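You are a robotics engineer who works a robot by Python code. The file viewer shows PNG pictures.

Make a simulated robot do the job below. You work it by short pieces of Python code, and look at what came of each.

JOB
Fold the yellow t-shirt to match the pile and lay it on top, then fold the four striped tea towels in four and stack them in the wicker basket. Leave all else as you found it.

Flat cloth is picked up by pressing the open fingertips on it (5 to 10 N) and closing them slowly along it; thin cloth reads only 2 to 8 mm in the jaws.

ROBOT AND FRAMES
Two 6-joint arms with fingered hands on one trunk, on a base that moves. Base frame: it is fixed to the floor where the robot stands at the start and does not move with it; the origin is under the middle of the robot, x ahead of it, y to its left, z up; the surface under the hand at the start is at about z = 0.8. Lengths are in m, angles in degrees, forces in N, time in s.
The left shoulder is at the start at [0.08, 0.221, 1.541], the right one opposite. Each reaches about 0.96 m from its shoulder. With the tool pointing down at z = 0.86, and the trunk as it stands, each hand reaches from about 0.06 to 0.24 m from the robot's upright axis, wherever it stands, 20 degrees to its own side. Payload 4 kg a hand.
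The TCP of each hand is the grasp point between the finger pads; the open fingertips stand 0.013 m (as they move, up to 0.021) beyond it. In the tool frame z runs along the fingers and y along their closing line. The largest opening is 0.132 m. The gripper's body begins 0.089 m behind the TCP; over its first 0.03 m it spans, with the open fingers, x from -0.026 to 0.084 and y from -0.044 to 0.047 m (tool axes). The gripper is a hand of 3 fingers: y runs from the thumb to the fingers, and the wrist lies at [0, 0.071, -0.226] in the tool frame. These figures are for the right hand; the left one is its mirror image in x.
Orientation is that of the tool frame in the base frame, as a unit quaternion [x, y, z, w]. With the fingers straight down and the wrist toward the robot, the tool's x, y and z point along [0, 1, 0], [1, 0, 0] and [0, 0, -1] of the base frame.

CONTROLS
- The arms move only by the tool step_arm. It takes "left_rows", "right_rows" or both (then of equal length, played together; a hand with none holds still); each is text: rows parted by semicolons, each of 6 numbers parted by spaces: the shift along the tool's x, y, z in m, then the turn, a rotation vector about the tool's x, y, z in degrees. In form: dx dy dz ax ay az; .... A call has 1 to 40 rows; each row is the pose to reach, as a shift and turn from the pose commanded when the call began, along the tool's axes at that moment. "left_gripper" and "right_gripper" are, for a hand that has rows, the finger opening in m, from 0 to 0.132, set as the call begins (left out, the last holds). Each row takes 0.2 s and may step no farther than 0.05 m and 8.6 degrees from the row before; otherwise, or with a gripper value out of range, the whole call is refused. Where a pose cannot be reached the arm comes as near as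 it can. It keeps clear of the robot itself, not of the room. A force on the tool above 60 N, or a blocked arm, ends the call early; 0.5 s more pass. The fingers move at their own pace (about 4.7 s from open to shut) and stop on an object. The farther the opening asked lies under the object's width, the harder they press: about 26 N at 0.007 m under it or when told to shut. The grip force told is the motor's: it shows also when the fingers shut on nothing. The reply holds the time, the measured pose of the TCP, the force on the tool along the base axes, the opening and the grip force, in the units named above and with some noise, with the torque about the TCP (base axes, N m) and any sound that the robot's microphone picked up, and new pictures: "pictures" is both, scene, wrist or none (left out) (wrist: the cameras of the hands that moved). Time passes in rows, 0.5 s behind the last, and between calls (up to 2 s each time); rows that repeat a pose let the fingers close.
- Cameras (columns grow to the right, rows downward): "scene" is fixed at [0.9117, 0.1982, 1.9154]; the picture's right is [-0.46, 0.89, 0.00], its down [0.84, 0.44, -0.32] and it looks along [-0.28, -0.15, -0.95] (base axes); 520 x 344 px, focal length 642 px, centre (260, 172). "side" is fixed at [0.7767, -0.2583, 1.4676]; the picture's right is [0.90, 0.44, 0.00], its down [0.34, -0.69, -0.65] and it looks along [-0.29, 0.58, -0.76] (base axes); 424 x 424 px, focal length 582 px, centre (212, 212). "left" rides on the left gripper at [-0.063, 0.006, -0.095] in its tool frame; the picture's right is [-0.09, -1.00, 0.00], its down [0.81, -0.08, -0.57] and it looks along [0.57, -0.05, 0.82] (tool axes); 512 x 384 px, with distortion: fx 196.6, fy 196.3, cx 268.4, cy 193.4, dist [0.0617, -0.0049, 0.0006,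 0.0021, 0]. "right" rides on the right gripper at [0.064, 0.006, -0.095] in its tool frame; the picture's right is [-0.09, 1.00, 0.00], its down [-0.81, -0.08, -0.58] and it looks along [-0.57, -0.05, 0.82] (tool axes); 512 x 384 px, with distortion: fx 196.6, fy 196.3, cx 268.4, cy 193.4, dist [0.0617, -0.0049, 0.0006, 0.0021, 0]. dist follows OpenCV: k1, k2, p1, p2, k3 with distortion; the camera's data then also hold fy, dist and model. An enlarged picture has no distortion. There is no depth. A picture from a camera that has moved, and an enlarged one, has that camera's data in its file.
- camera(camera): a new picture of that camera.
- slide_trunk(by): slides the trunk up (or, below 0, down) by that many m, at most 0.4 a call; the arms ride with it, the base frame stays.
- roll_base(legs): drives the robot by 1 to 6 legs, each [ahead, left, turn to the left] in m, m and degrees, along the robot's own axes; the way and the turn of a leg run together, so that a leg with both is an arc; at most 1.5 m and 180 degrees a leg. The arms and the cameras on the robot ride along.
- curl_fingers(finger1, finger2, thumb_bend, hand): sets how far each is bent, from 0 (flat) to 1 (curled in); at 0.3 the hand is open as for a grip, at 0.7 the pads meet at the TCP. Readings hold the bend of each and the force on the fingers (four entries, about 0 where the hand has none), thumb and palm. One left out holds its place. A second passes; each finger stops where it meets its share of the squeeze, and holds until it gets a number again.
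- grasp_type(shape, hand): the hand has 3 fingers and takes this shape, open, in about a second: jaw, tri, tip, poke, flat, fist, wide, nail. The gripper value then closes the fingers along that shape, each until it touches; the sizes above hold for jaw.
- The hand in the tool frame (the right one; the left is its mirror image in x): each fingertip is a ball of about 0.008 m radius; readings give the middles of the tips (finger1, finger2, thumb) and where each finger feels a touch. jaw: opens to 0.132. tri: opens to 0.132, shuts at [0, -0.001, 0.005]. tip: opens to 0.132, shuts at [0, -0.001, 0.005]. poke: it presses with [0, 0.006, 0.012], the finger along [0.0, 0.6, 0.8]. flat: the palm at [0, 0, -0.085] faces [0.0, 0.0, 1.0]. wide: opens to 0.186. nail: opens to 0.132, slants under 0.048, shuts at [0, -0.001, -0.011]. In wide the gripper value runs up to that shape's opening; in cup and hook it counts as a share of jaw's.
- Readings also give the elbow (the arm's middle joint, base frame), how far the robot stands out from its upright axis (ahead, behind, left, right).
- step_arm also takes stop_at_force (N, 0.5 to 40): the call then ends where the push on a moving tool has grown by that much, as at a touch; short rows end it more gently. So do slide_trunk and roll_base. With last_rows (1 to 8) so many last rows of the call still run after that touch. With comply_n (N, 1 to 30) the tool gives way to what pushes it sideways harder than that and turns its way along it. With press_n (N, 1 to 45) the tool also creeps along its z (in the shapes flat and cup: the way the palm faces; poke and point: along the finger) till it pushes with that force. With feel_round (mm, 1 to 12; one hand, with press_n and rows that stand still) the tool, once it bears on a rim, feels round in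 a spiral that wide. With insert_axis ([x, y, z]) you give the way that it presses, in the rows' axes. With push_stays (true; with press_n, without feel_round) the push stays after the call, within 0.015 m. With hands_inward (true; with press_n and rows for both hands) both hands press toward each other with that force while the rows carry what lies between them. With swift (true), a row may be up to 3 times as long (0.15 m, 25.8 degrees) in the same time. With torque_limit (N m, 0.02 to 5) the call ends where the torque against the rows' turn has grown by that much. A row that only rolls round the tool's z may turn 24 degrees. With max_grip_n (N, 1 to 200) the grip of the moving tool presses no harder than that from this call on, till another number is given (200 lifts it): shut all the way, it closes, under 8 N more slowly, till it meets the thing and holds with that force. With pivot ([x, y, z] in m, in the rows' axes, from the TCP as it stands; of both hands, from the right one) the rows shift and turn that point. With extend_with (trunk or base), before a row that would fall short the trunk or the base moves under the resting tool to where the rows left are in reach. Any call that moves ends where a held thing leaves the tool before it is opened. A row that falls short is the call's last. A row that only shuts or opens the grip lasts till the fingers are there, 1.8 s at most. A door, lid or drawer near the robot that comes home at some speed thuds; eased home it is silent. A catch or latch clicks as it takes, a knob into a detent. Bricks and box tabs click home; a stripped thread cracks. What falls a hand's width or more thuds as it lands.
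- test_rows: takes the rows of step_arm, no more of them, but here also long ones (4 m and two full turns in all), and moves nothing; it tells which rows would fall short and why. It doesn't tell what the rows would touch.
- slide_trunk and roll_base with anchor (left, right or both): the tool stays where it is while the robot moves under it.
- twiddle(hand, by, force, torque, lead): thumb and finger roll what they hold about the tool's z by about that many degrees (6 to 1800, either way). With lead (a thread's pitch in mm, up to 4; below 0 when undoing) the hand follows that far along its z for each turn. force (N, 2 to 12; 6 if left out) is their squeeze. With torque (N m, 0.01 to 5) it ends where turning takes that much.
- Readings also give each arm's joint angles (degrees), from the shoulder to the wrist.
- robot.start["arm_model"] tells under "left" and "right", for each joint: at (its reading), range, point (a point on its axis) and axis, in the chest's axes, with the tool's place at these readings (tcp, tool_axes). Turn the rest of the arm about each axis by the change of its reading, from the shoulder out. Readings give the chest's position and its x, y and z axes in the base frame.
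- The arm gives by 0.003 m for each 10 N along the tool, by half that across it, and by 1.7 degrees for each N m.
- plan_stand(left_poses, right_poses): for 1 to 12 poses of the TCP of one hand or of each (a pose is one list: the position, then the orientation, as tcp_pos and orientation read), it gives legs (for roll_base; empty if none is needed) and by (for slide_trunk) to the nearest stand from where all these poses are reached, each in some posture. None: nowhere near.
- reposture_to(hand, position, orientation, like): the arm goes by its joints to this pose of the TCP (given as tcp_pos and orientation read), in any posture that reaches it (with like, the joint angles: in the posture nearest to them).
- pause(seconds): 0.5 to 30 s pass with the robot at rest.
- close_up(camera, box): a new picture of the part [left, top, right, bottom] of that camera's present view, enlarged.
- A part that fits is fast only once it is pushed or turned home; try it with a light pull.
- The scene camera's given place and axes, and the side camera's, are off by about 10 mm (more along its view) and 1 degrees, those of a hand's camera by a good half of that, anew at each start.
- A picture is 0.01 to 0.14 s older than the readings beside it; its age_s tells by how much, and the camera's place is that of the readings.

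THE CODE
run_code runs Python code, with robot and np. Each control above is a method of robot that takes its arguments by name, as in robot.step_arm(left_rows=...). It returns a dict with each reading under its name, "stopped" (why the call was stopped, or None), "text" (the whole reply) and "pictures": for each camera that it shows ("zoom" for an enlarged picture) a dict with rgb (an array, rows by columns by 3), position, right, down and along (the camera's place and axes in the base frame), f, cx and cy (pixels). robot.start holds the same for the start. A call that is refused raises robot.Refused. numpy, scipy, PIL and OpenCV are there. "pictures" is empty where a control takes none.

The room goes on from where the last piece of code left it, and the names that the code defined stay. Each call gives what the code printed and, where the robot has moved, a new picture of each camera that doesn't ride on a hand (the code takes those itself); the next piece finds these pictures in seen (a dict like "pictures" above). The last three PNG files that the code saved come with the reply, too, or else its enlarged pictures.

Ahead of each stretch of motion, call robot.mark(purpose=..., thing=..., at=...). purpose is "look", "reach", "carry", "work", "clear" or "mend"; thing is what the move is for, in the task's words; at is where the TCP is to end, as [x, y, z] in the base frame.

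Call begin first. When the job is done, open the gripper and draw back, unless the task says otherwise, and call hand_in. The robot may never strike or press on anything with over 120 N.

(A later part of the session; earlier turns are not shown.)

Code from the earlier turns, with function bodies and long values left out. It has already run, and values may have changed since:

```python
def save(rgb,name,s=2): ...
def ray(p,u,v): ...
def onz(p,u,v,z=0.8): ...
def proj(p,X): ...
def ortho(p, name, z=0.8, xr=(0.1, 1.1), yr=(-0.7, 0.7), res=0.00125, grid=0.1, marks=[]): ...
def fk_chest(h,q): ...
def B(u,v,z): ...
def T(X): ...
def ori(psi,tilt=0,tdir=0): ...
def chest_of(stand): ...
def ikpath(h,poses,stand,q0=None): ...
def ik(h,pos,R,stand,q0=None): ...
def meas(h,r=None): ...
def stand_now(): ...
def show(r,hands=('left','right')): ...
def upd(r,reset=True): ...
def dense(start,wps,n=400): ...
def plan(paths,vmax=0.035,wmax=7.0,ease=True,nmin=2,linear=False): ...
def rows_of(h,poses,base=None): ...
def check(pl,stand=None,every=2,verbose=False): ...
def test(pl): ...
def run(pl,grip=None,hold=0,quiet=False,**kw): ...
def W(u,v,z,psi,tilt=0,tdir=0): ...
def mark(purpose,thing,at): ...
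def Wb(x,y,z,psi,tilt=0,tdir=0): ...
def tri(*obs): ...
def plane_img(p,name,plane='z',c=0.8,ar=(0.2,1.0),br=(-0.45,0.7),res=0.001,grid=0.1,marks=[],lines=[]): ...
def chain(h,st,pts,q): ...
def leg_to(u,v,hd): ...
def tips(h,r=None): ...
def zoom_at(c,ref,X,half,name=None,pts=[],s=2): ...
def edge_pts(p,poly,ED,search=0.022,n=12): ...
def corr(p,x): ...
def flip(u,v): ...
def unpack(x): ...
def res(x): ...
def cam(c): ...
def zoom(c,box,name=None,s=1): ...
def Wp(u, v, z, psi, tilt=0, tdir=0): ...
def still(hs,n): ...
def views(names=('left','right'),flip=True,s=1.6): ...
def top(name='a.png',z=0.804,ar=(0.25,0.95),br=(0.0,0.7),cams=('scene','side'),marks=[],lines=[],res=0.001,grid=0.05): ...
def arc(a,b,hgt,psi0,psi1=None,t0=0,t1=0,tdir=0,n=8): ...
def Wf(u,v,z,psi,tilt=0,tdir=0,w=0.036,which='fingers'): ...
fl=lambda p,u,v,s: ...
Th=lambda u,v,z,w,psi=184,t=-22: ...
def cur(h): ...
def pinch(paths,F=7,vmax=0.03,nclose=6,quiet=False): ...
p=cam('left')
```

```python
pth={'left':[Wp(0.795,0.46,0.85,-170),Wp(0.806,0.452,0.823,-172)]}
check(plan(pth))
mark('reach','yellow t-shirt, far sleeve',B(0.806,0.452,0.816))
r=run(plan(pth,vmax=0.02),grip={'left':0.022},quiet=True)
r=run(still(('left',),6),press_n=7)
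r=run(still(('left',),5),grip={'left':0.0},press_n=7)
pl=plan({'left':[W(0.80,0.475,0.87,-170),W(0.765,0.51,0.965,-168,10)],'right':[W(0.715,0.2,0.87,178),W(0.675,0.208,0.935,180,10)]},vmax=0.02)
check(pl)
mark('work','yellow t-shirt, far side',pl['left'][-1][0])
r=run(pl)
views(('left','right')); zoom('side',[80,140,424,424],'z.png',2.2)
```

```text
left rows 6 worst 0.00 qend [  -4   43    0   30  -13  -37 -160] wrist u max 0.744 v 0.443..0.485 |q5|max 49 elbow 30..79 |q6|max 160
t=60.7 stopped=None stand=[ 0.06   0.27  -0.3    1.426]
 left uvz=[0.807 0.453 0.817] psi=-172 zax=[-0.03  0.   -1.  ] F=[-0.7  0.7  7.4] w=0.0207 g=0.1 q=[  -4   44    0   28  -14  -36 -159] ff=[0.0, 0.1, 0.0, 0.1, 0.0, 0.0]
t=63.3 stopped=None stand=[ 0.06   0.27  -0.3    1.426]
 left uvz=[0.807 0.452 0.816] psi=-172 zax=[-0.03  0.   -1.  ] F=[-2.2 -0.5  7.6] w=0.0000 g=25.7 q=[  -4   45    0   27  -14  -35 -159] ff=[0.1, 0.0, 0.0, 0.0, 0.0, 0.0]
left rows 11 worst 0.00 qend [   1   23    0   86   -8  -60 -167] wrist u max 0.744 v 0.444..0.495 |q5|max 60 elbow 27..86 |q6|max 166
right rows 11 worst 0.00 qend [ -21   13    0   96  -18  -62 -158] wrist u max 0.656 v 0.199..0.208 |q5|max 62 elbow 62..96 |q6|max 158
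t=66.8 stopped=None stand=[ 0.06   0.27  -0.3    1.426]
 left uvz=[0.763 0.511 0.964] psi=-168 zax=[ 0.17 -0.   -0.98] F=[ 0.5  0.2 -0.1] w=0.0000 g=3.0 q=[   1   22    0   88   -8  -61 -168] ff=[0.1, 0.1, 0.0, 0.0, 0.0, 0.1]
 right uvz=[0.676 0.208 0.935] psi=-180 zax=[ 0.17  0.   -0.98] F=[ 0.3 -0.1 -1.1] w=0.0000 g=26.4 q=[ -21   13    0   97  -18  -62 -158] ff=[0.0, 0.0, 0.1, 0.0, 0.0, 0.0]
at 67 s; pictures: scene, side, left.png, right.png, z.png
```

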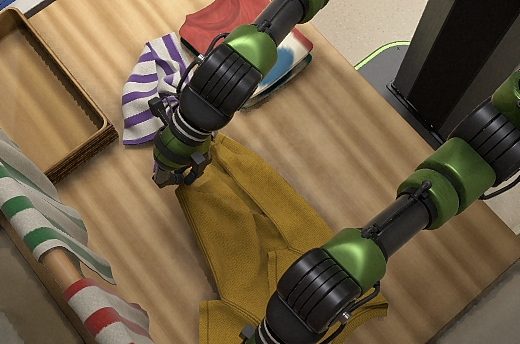

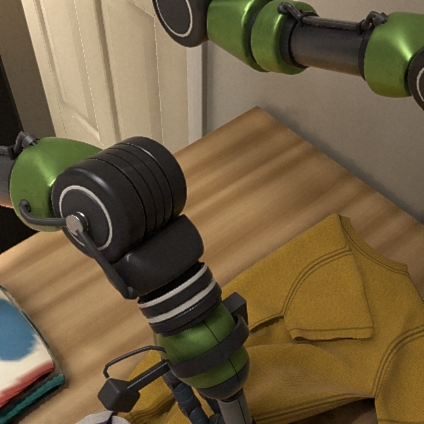

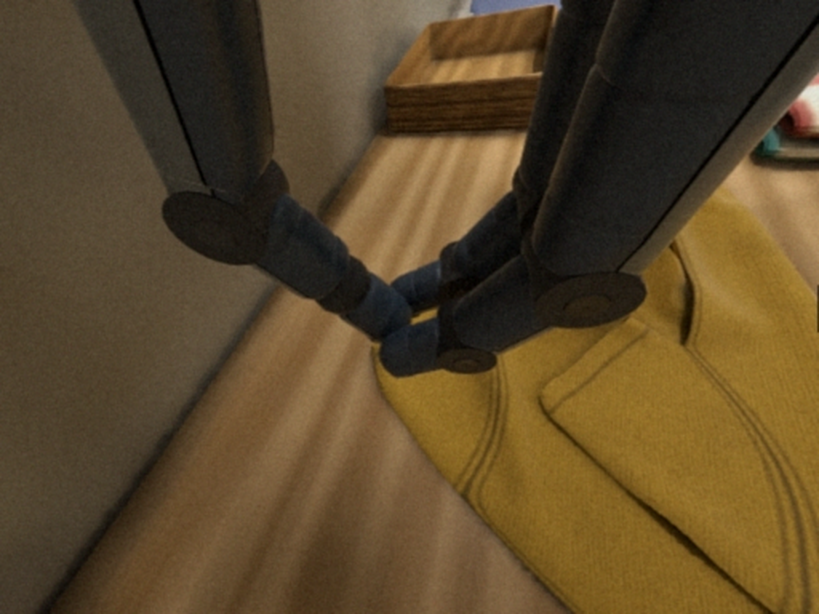

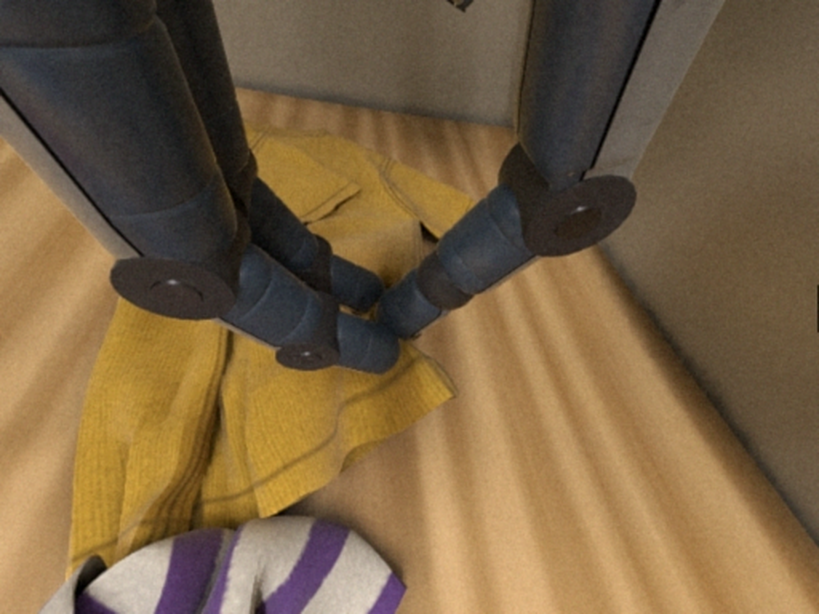

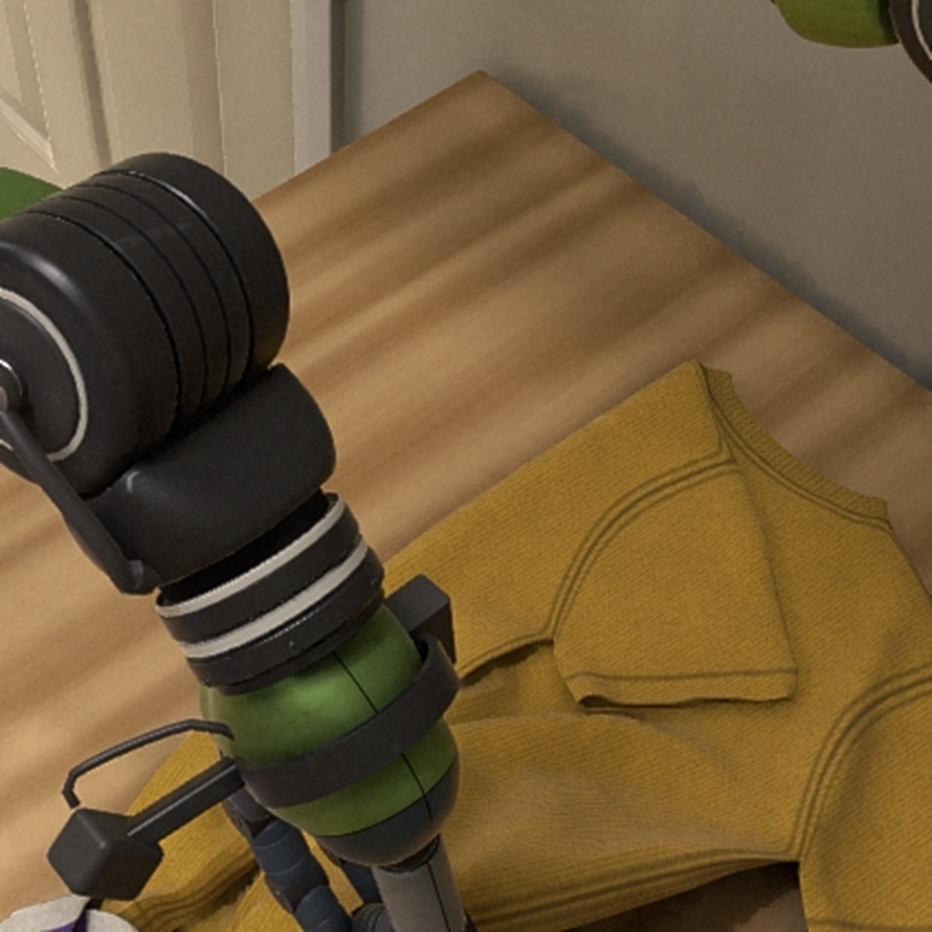

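```python
top('a.png',ar=(0.4,0.9),br=(0.1,0.68),res=0.0008,cams=('scene','side'))
zr=zoom('right',[220,0,500,220]); save(zr['rgb'][::-1,::-1],'b.png',2.2)
zs=zoom('scene',[140,110,380,330],'c.png',2.4)
```

```text
at 67 s; pictures: a.png, b.png, c.png
```

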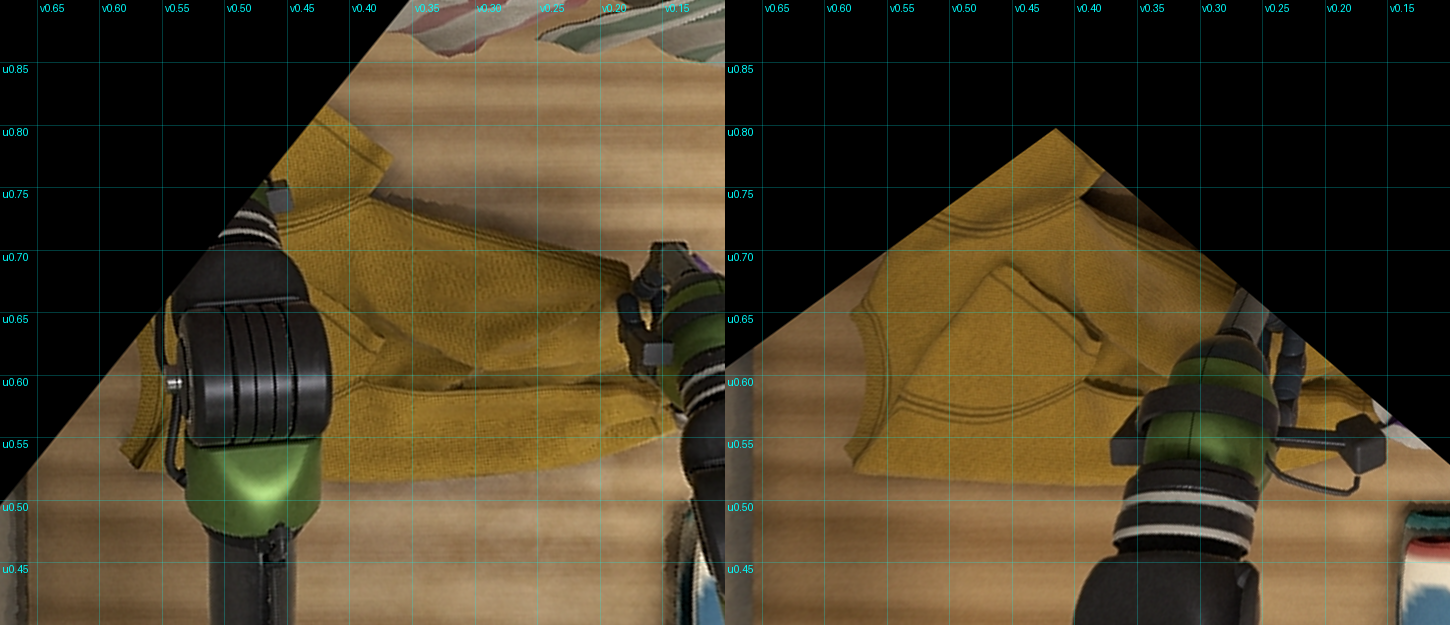

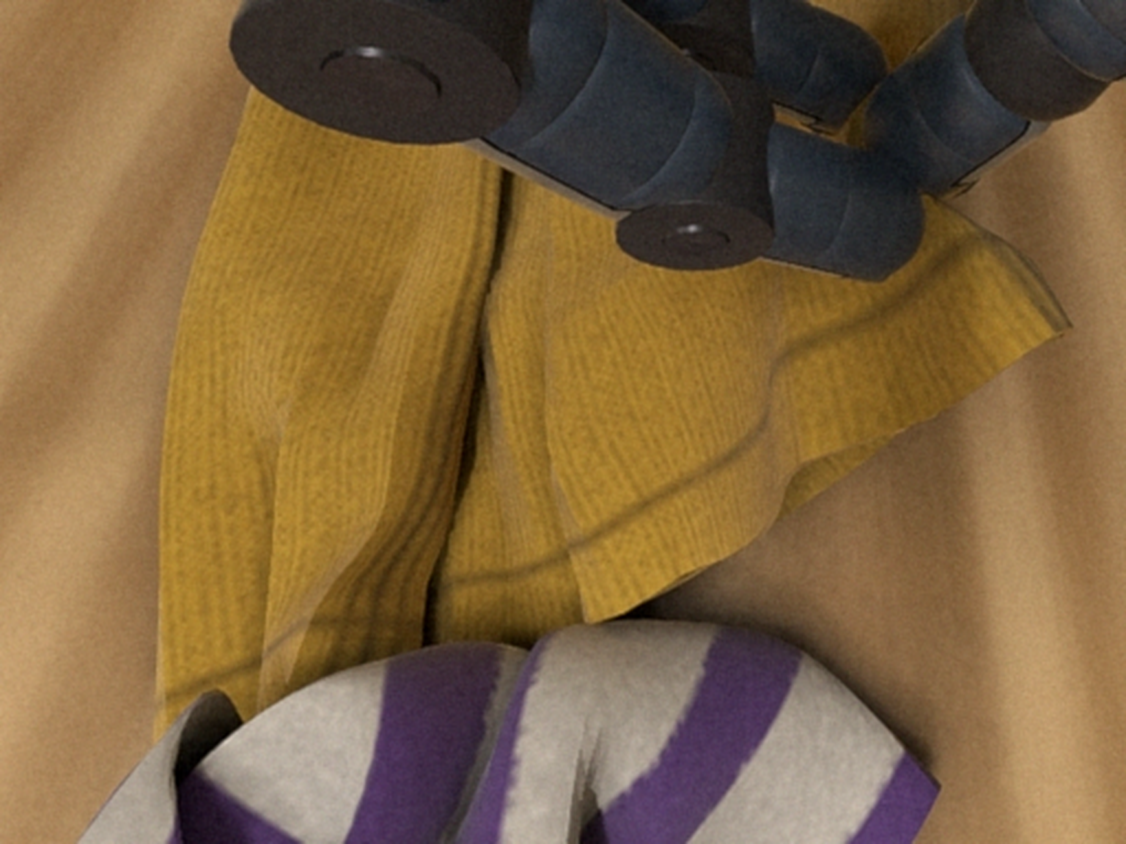

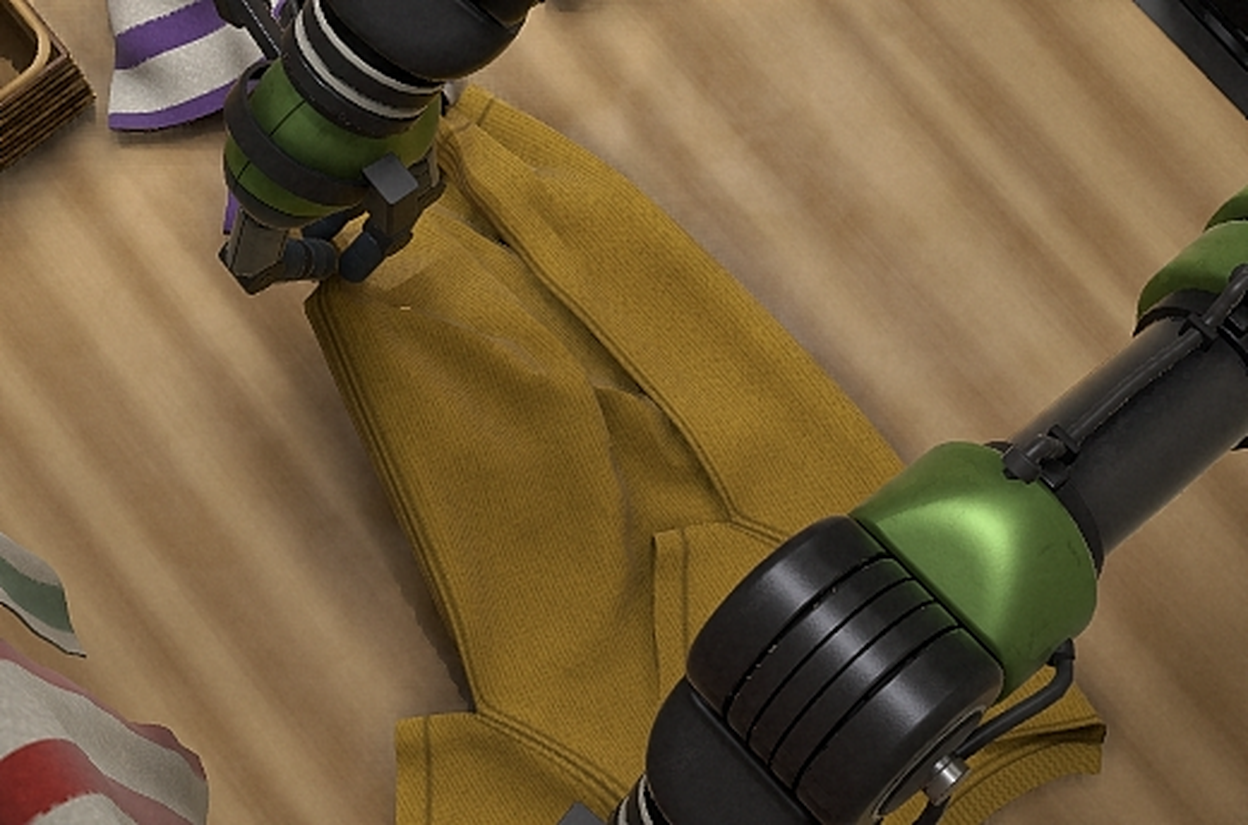

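```python
def lowest_tip(R,h,w=0.0):
    s=-1 if h=='left' else 1
    c=[np.array([0.012*s,w/2+0.008,0.005]),np.array([-0.012*s,w/2+0.008,0.005]),np.array([0,-w/2-0.009,0.0035])]
    return min(c,key=lambda t:(R@t)[2])
def Wl(h,u,v,z,psi,tilt=0,tdir=0,w=0.0):
    R=ori(psi,tilt,tdir); return (B(u,v,z)-R@lowest_tip(R,h,w),R)
pl=plan({'left':[W(0.64,0.42,0.92,-170,15,-70),Wl('left',0.558,0.22,0.86,-176,28,-90),Wl('left',0.556,0.185,0.832,-176,28,-90)]})
check(pl); test(pl)
```

```text
left rows 15 worst 0.00 qend [ -31    4    0   90   -4  -49 -133] wrist u max 0.646 v 0.279..0.496 |q5|max 64 elbow 88..105 |q6|max 167
every row is in reach
left fingertips at the last pose, as now bent (base frame): [[0.589, -0.05, 0.832], [0.582, -0.07, 0.844], [0.593, -0.062, 0.84]]
at 67 s; pictures: scene, side
```

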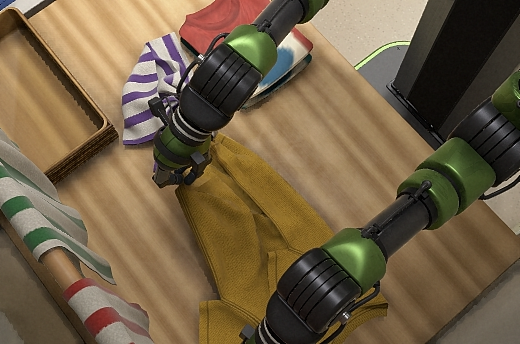

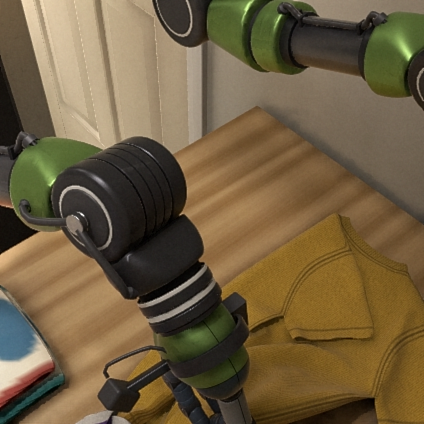

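```python
mark('mend','yellow t-shirt, pin the near fold',B(0.552,0.19,0.825))
pl=plan({'left':[W(0.63,0.42,0.92,-170,15,-70),Wl('left',0.55,0.23,0.86,-176,28,-90),Wl('left',0.551,0.196,0.828,-176,28,-90)]})
r=run(pl,quiet=True)
r=run(still(('left',),7),press_n=6)
p,R=cur('left')
pl=plan({'left':[(p+B(-0.028,0.008,0),R)],'right':[W(0.735,0.205,0.845,180,3)]},vmax=0.012)
r=run(pl)
top('a.png',ar=(0.4,0.9),br=(0.1,0.68),res=0.0008,cams=('scene','side'))
views(('left','right'))
```

```text
t=72.7 stopped=None stand=[ 0.06   0.27  -0.3    1.426]
 left uvz=[0.56  0.181 0.825] psi=-177 zax=[-0.   -0.47 -0.88] F=[ 1.1 -0.4 -0.3] w=0.0000 g=25.7 q=[ -30    4    0   88   -4  -46 -134] ff=[0.1, 0.1, 0.0, 0.0, 0.1, 0.0]
t=75.6 stopped=None stand=[ 0.06   0.27  -0.3    1.426]
 left uvz=[0.532 0.189 0.824] psi=-177 zax=[-0.   -0.47 -0.88] F=[ 1.7 -0.8  0. ] w=0.0000 g=26.1 q=[ -31   -1    0   93   -5  -47 -132] ff=[0.0, 0.0, 0.1, 0.1, 0.0, 0.1]
 right uvz=[0.735 0.205 0.845] psi=-180 zax=[ 0.05 -0.01 -1.  ] F=[ 0.1 -0.1 -0.3] w=0.0000 g=25.8 q=[ -18   25    0   66  -16  -50 -157] ff=[0.0, 0.0, 0.0, 0.1, 0.1, 0.1]
at 79 s; pictures: scene, side, a.png, left.png, right.png
```

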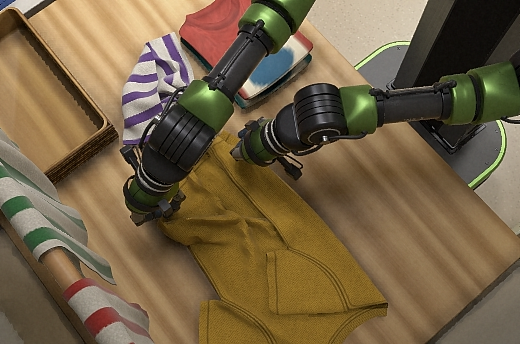

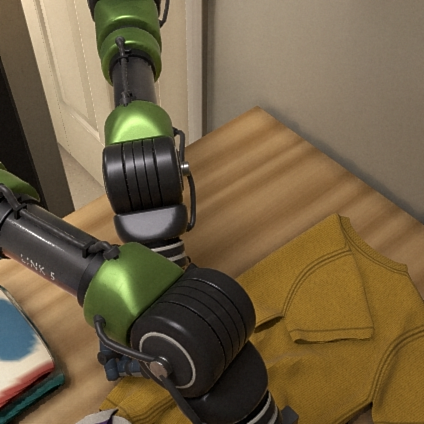

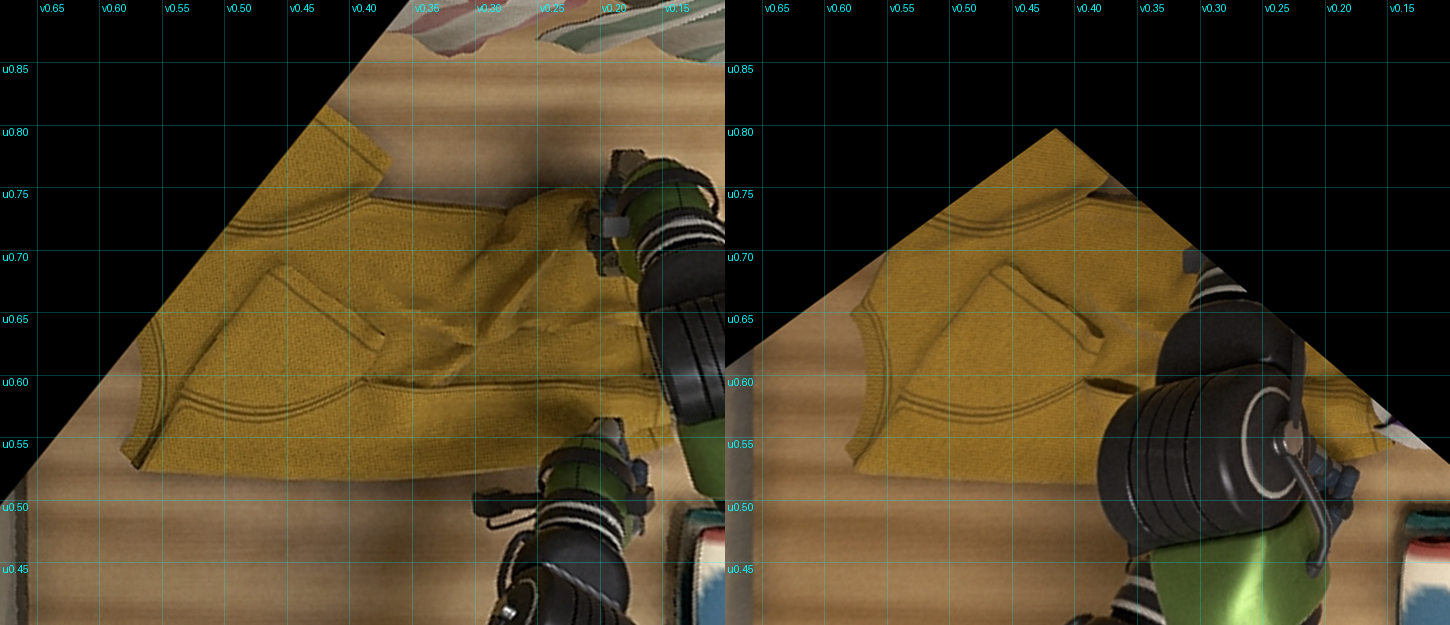

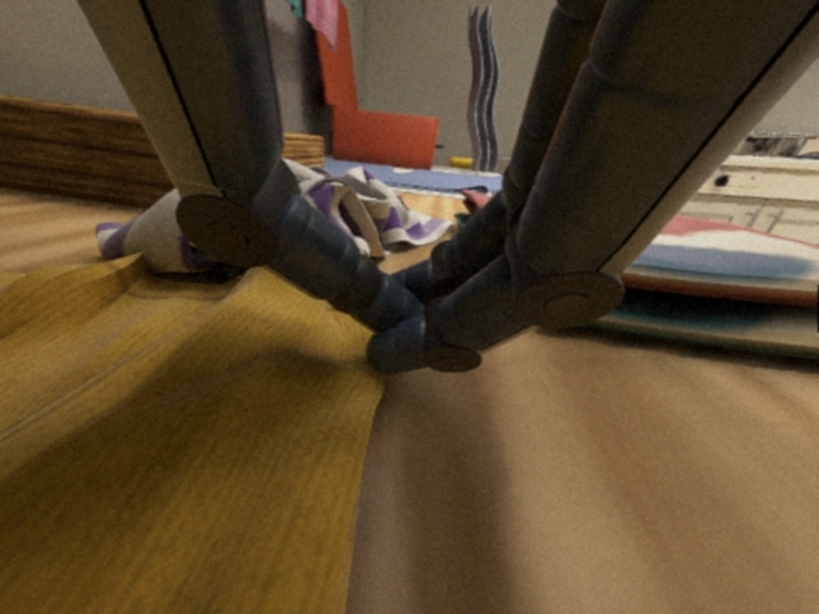

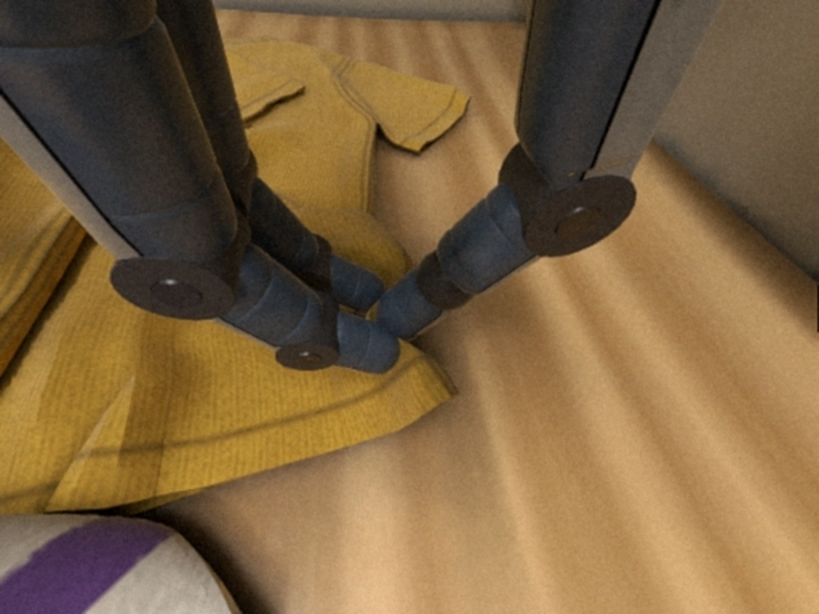

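```python
pl=plan({'left':[Wl('left',0.532,0.197,0.832,-176,28,-90),Wl('left',0.551,0.196,0.828,-176,28,-90),Wl('left',0.551,0.194,0.818,-176,28,-90)]},vmax=0.012)
r=run(pl)
r=run(still(('left',),8),press_n=6)
print([np.round(T(t),3) for t in tips('left')], r['left_mean force'])
views(('left',))
```

```text
t=83.4 stopped=None stand=[ 0.06   0.27  -0.3    1.426]
 left uvz=[0.559 0.186 0.828] psi=-176 zax=[-0.   -0.47 -0.88] F=[ 1.3 -0.2  0.3] w=0.0000 g=26.5 q=[ -30    3    0   90   -4  -47 -134] ff=[0.0, 0.0, 0.1, 0.1, 0.0, 0.0]
t=85.8 stopped=None stand=[ 0.06   0.27  -0.3    1.426]
 left uvz=[0.56  0.181 0.821] psi=-176 zax=[-0.   -0.47 -0.88] F=[0.1 0.9 6.6] w=0.0000 g=26.6 q=[ -30    4    0   87   -4  -45 -133] ff=[0.0, 0.0, 0.0, 0.0, 0.0, 0.0]
[array([0.562, 0.189, 0.811]), array([0.561, 0.169, 0.823]), array([0.56 , 0.181, 0.819])] [1.05, -0.29, 2.42]
at 87 s; pictures: scene, side, left.png
```

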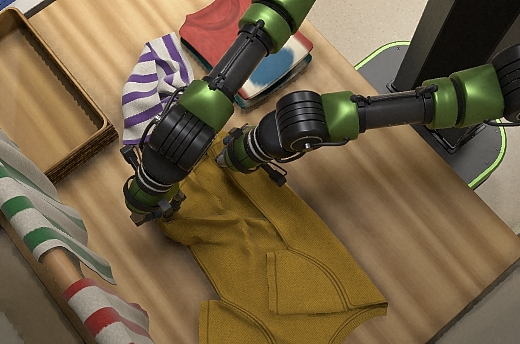

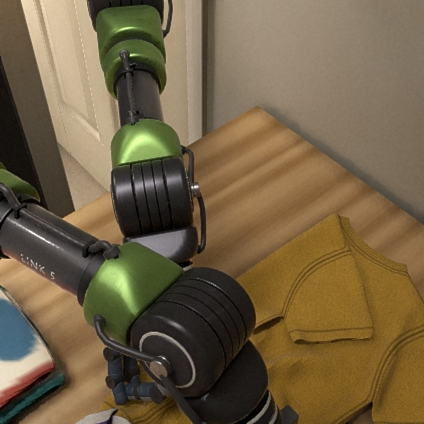

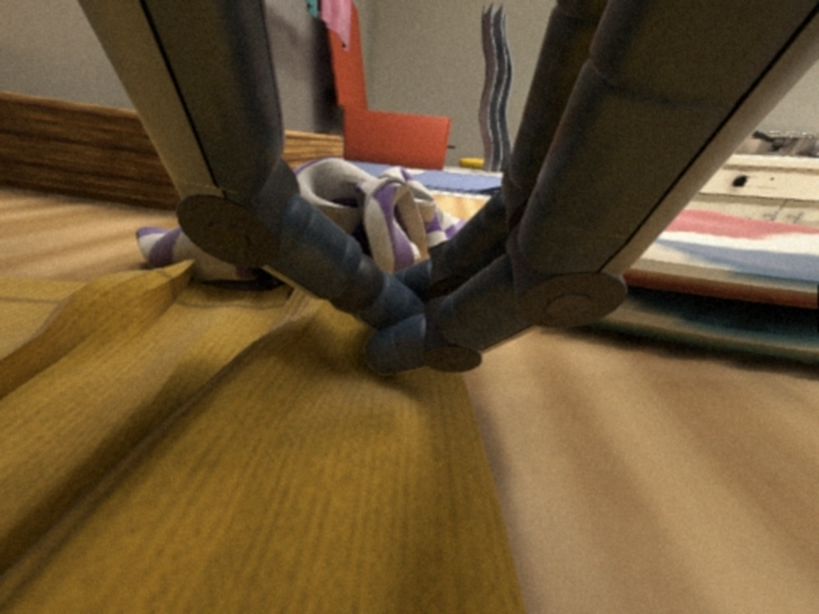

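```python
p,R=cur('left')
pl=plan({'left':[(p+B(-0.034,0.004,0),R)],'right':[W(0.748,0.186,0.832,180,3)]},vmax=0.008)
r=run(pl,hold=1)
top('a.png',ar=(0.4,0.9),br=(0.1,0.68),res=0.0008,cams=('scene','side'))
views(('left','right'))
```

```text
t=90.7 stopped=None stand=[ 0.06   0.27  -0.3    1.426]
 left uvz=[0.527 0.185 0.819] psi=-176 zax=[ 0.   -0.47 -0.88] F=[ 2.7 -0.2  2.5] w=0.0000 g=25.6 q=[ -33   -1    0   93   -7  -46 -130] ff=[0.0, 0.1, 0.0, 0.0, 0.0, 0.0]
 right uvz=[0.749 0.186 0.831] psi=-180 zax=[ 0.05  0.   -1.  ] F=[-1.1  0.3 -0.5] w=0.0000 g=25.9 q=[ -15   27    0   60  -14  -46 -159] ff=[0.0, 0.0, 0.0, 0.0, 0.0, 0.1]
at 91 s; pictures: scene, side, a.png, left.png, right.png
```

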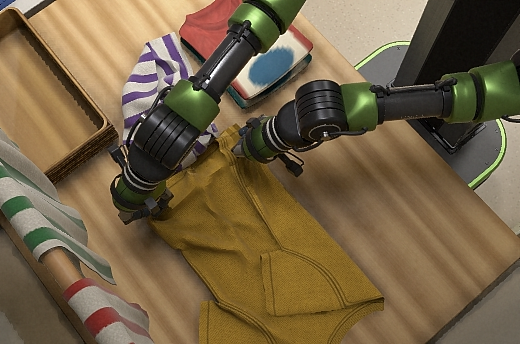

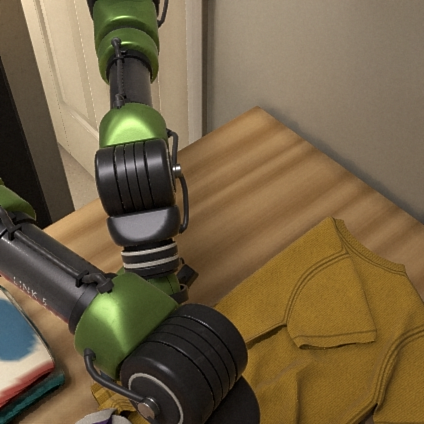

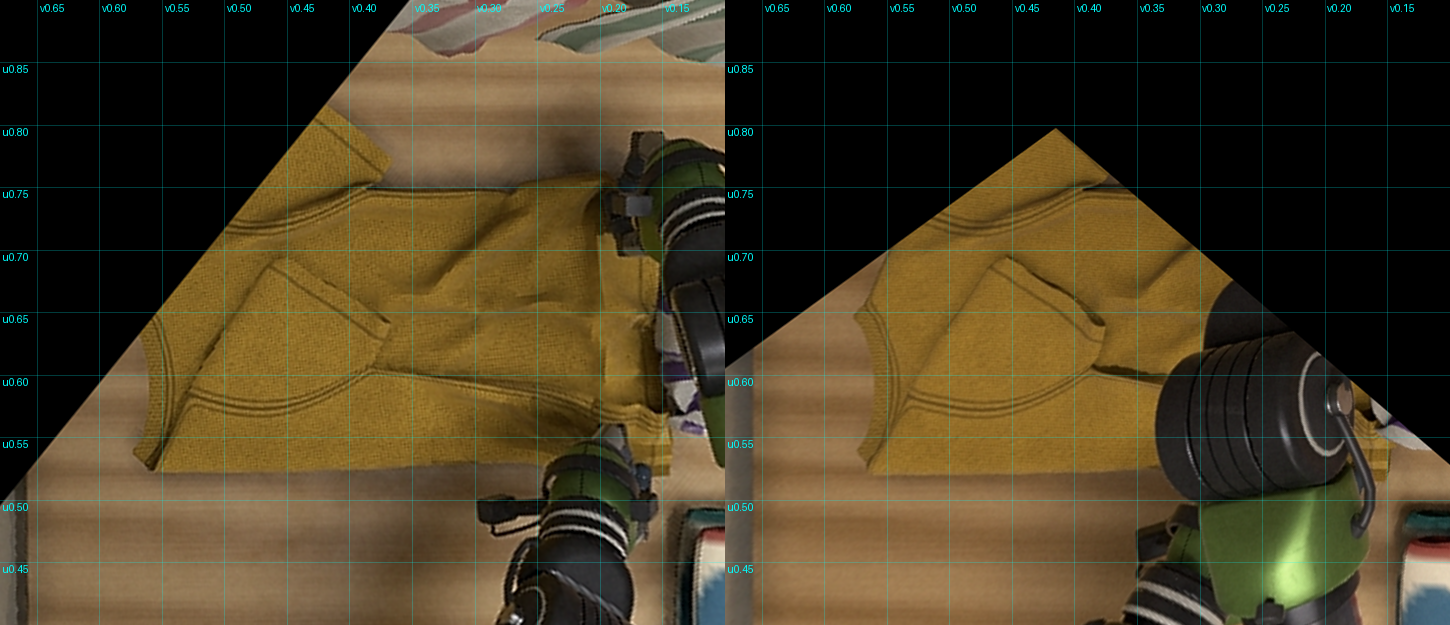

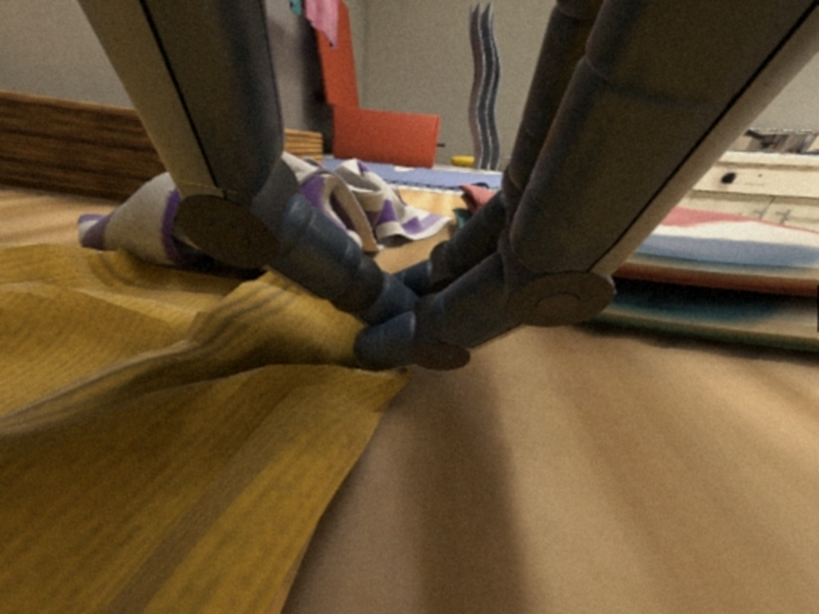

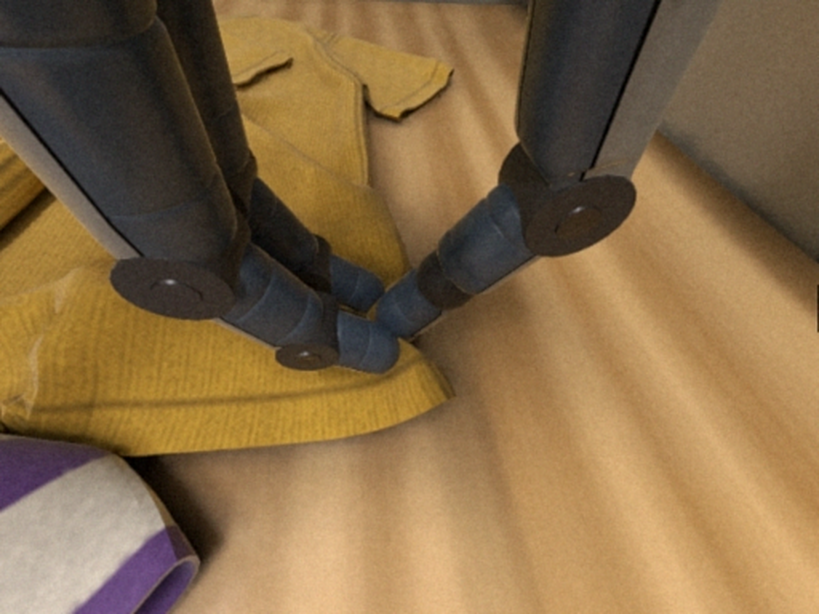

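```python
zs=zoom('scene',[150,120,290,260],'a.png',2.4)
zr=zoom('right',[330,60,512,260]); save(zr['rgb'][::-1,::-1],'b.png',2.2)
zl=zoom('left',[250,60,512,260]); save(zl['rgb'][::-1,::-1],'c.png',2.2)
```

```text
at 91 s; pictures: a.png, b.png, c.png
```

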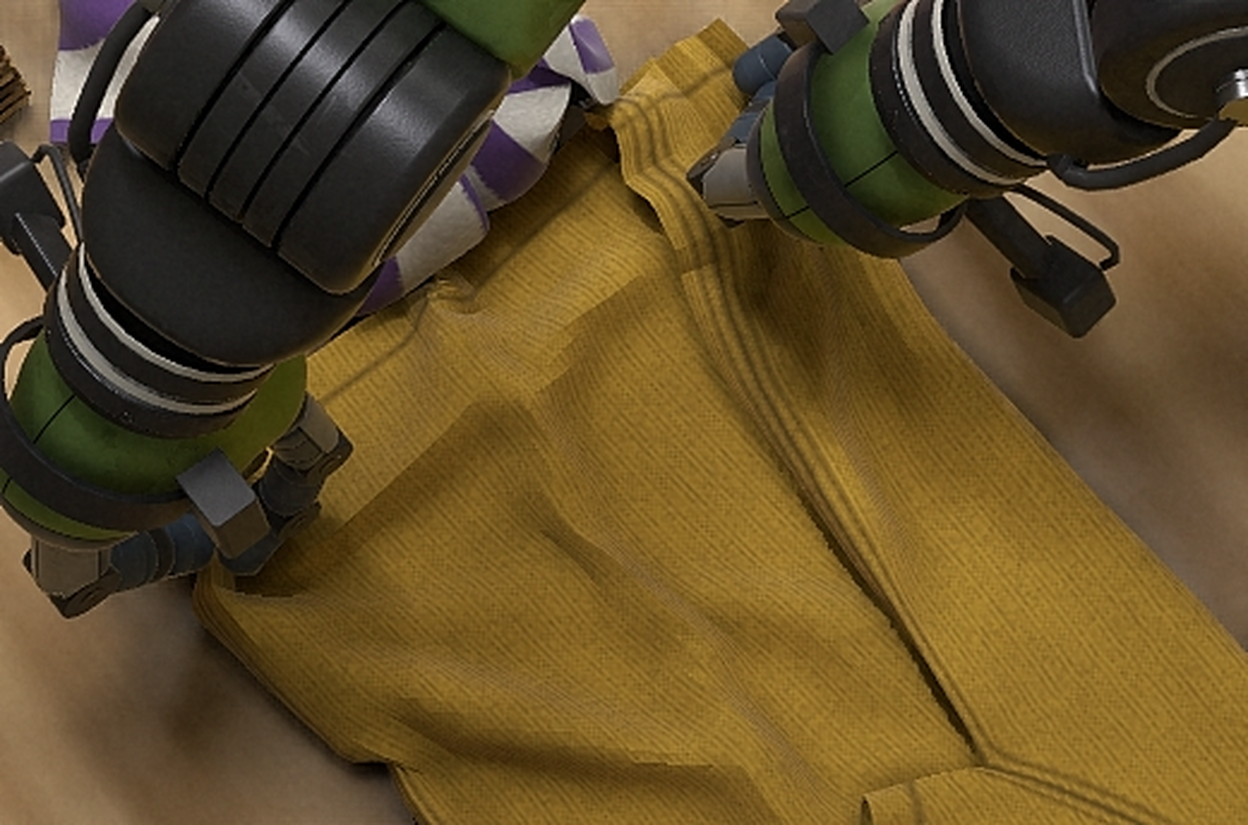

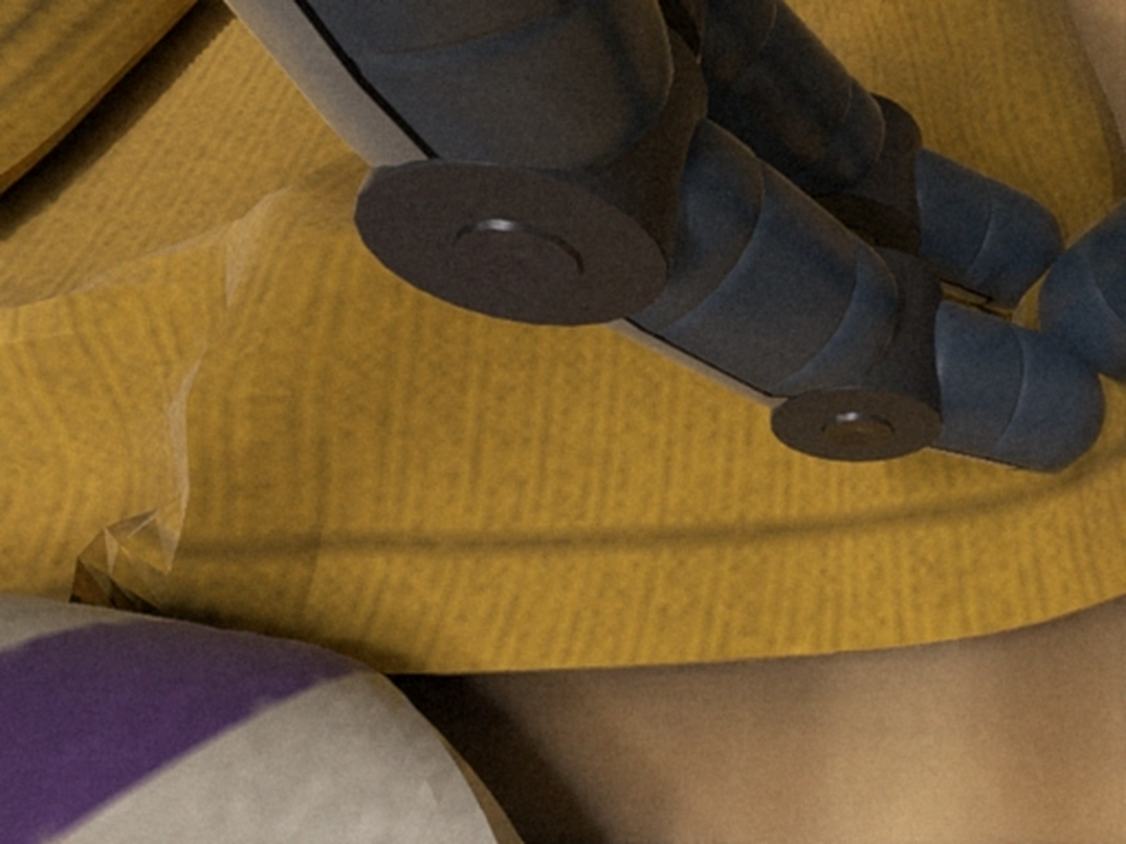

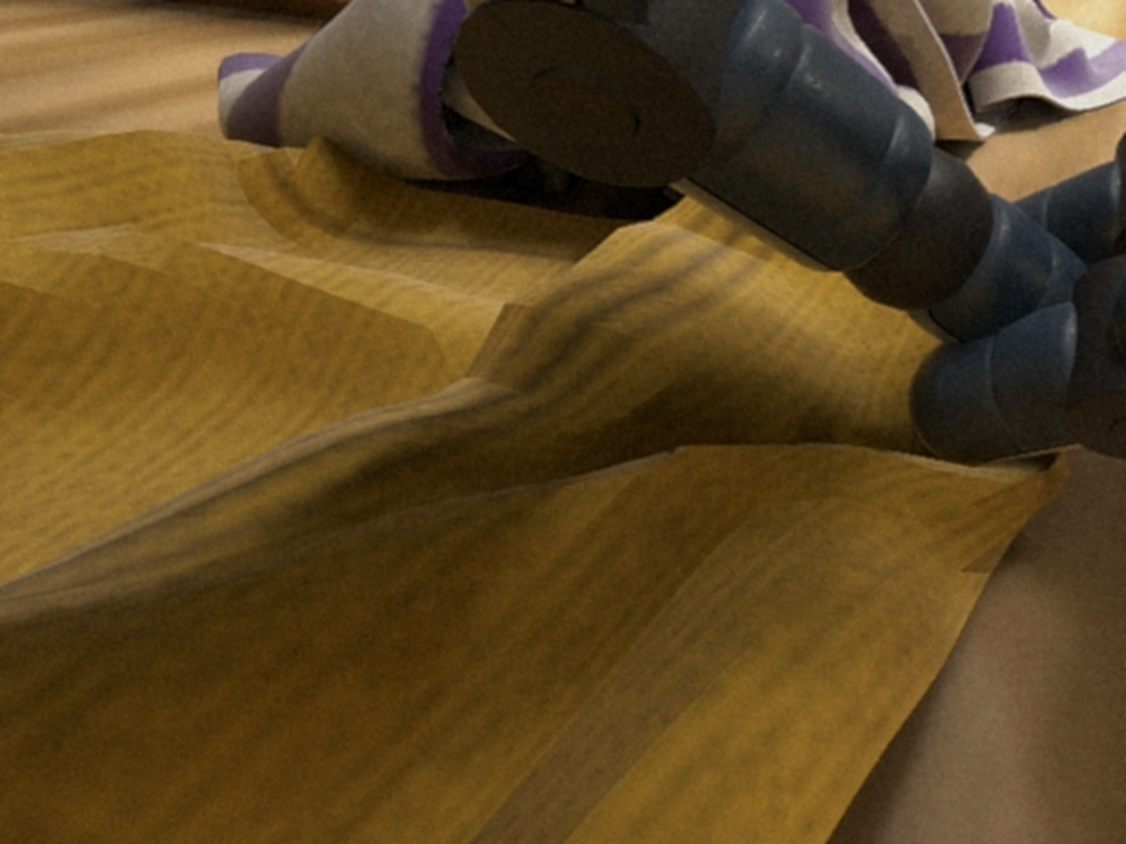

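```python
mark('reach','yellow t-shirt, far sleeve',B(0.795,0.45,0.816))
p,R=cur('left')
pl=plan({'left':[(p+B(0,0.012,0.04),R),W(0.64,0.37,0.90,-173,14,-70),Wp(0.785,0.46,0.865,-172)]})
check(pl)
r=run(pl,grip={'left':0.032})
top('a.png',ar=(0.6,0.9),br=(0.3,0.62),res=0.0005,cams=('left','right'),marks=[T(t)[:2] for t in tips('left')])
views(('left',))
top('b.png',ar=(0.4,0.9),br=(0.1,0.68),res=0.0008,cams=('scene','side'))
```

```text
left rows 15 worst 0.00 qend [  -4   34    0   55   -9  -52 -165] wrist u max 0.723 v 0.289..0.451 |q5|max 61 elbow 54..105 |q6|max 164
t=94.7 stopped=None stand=[ 0.06   0.27  -0.3    1.426]
 left uvz=[0.785 0.46  0.865] psi=-172 zax=[-0.04 -0.   -1.  ] F=[ 0.  -0.5  0.1] w=0.0307 g=0.1 q=[  -4   34    0   56   -9  -53 -165] ff=[0.2, 0.0, 0.0, 0.0, 0.0, 0.1]
at 95 s; pictures: scene, side, a.png, left.png, b.png
```

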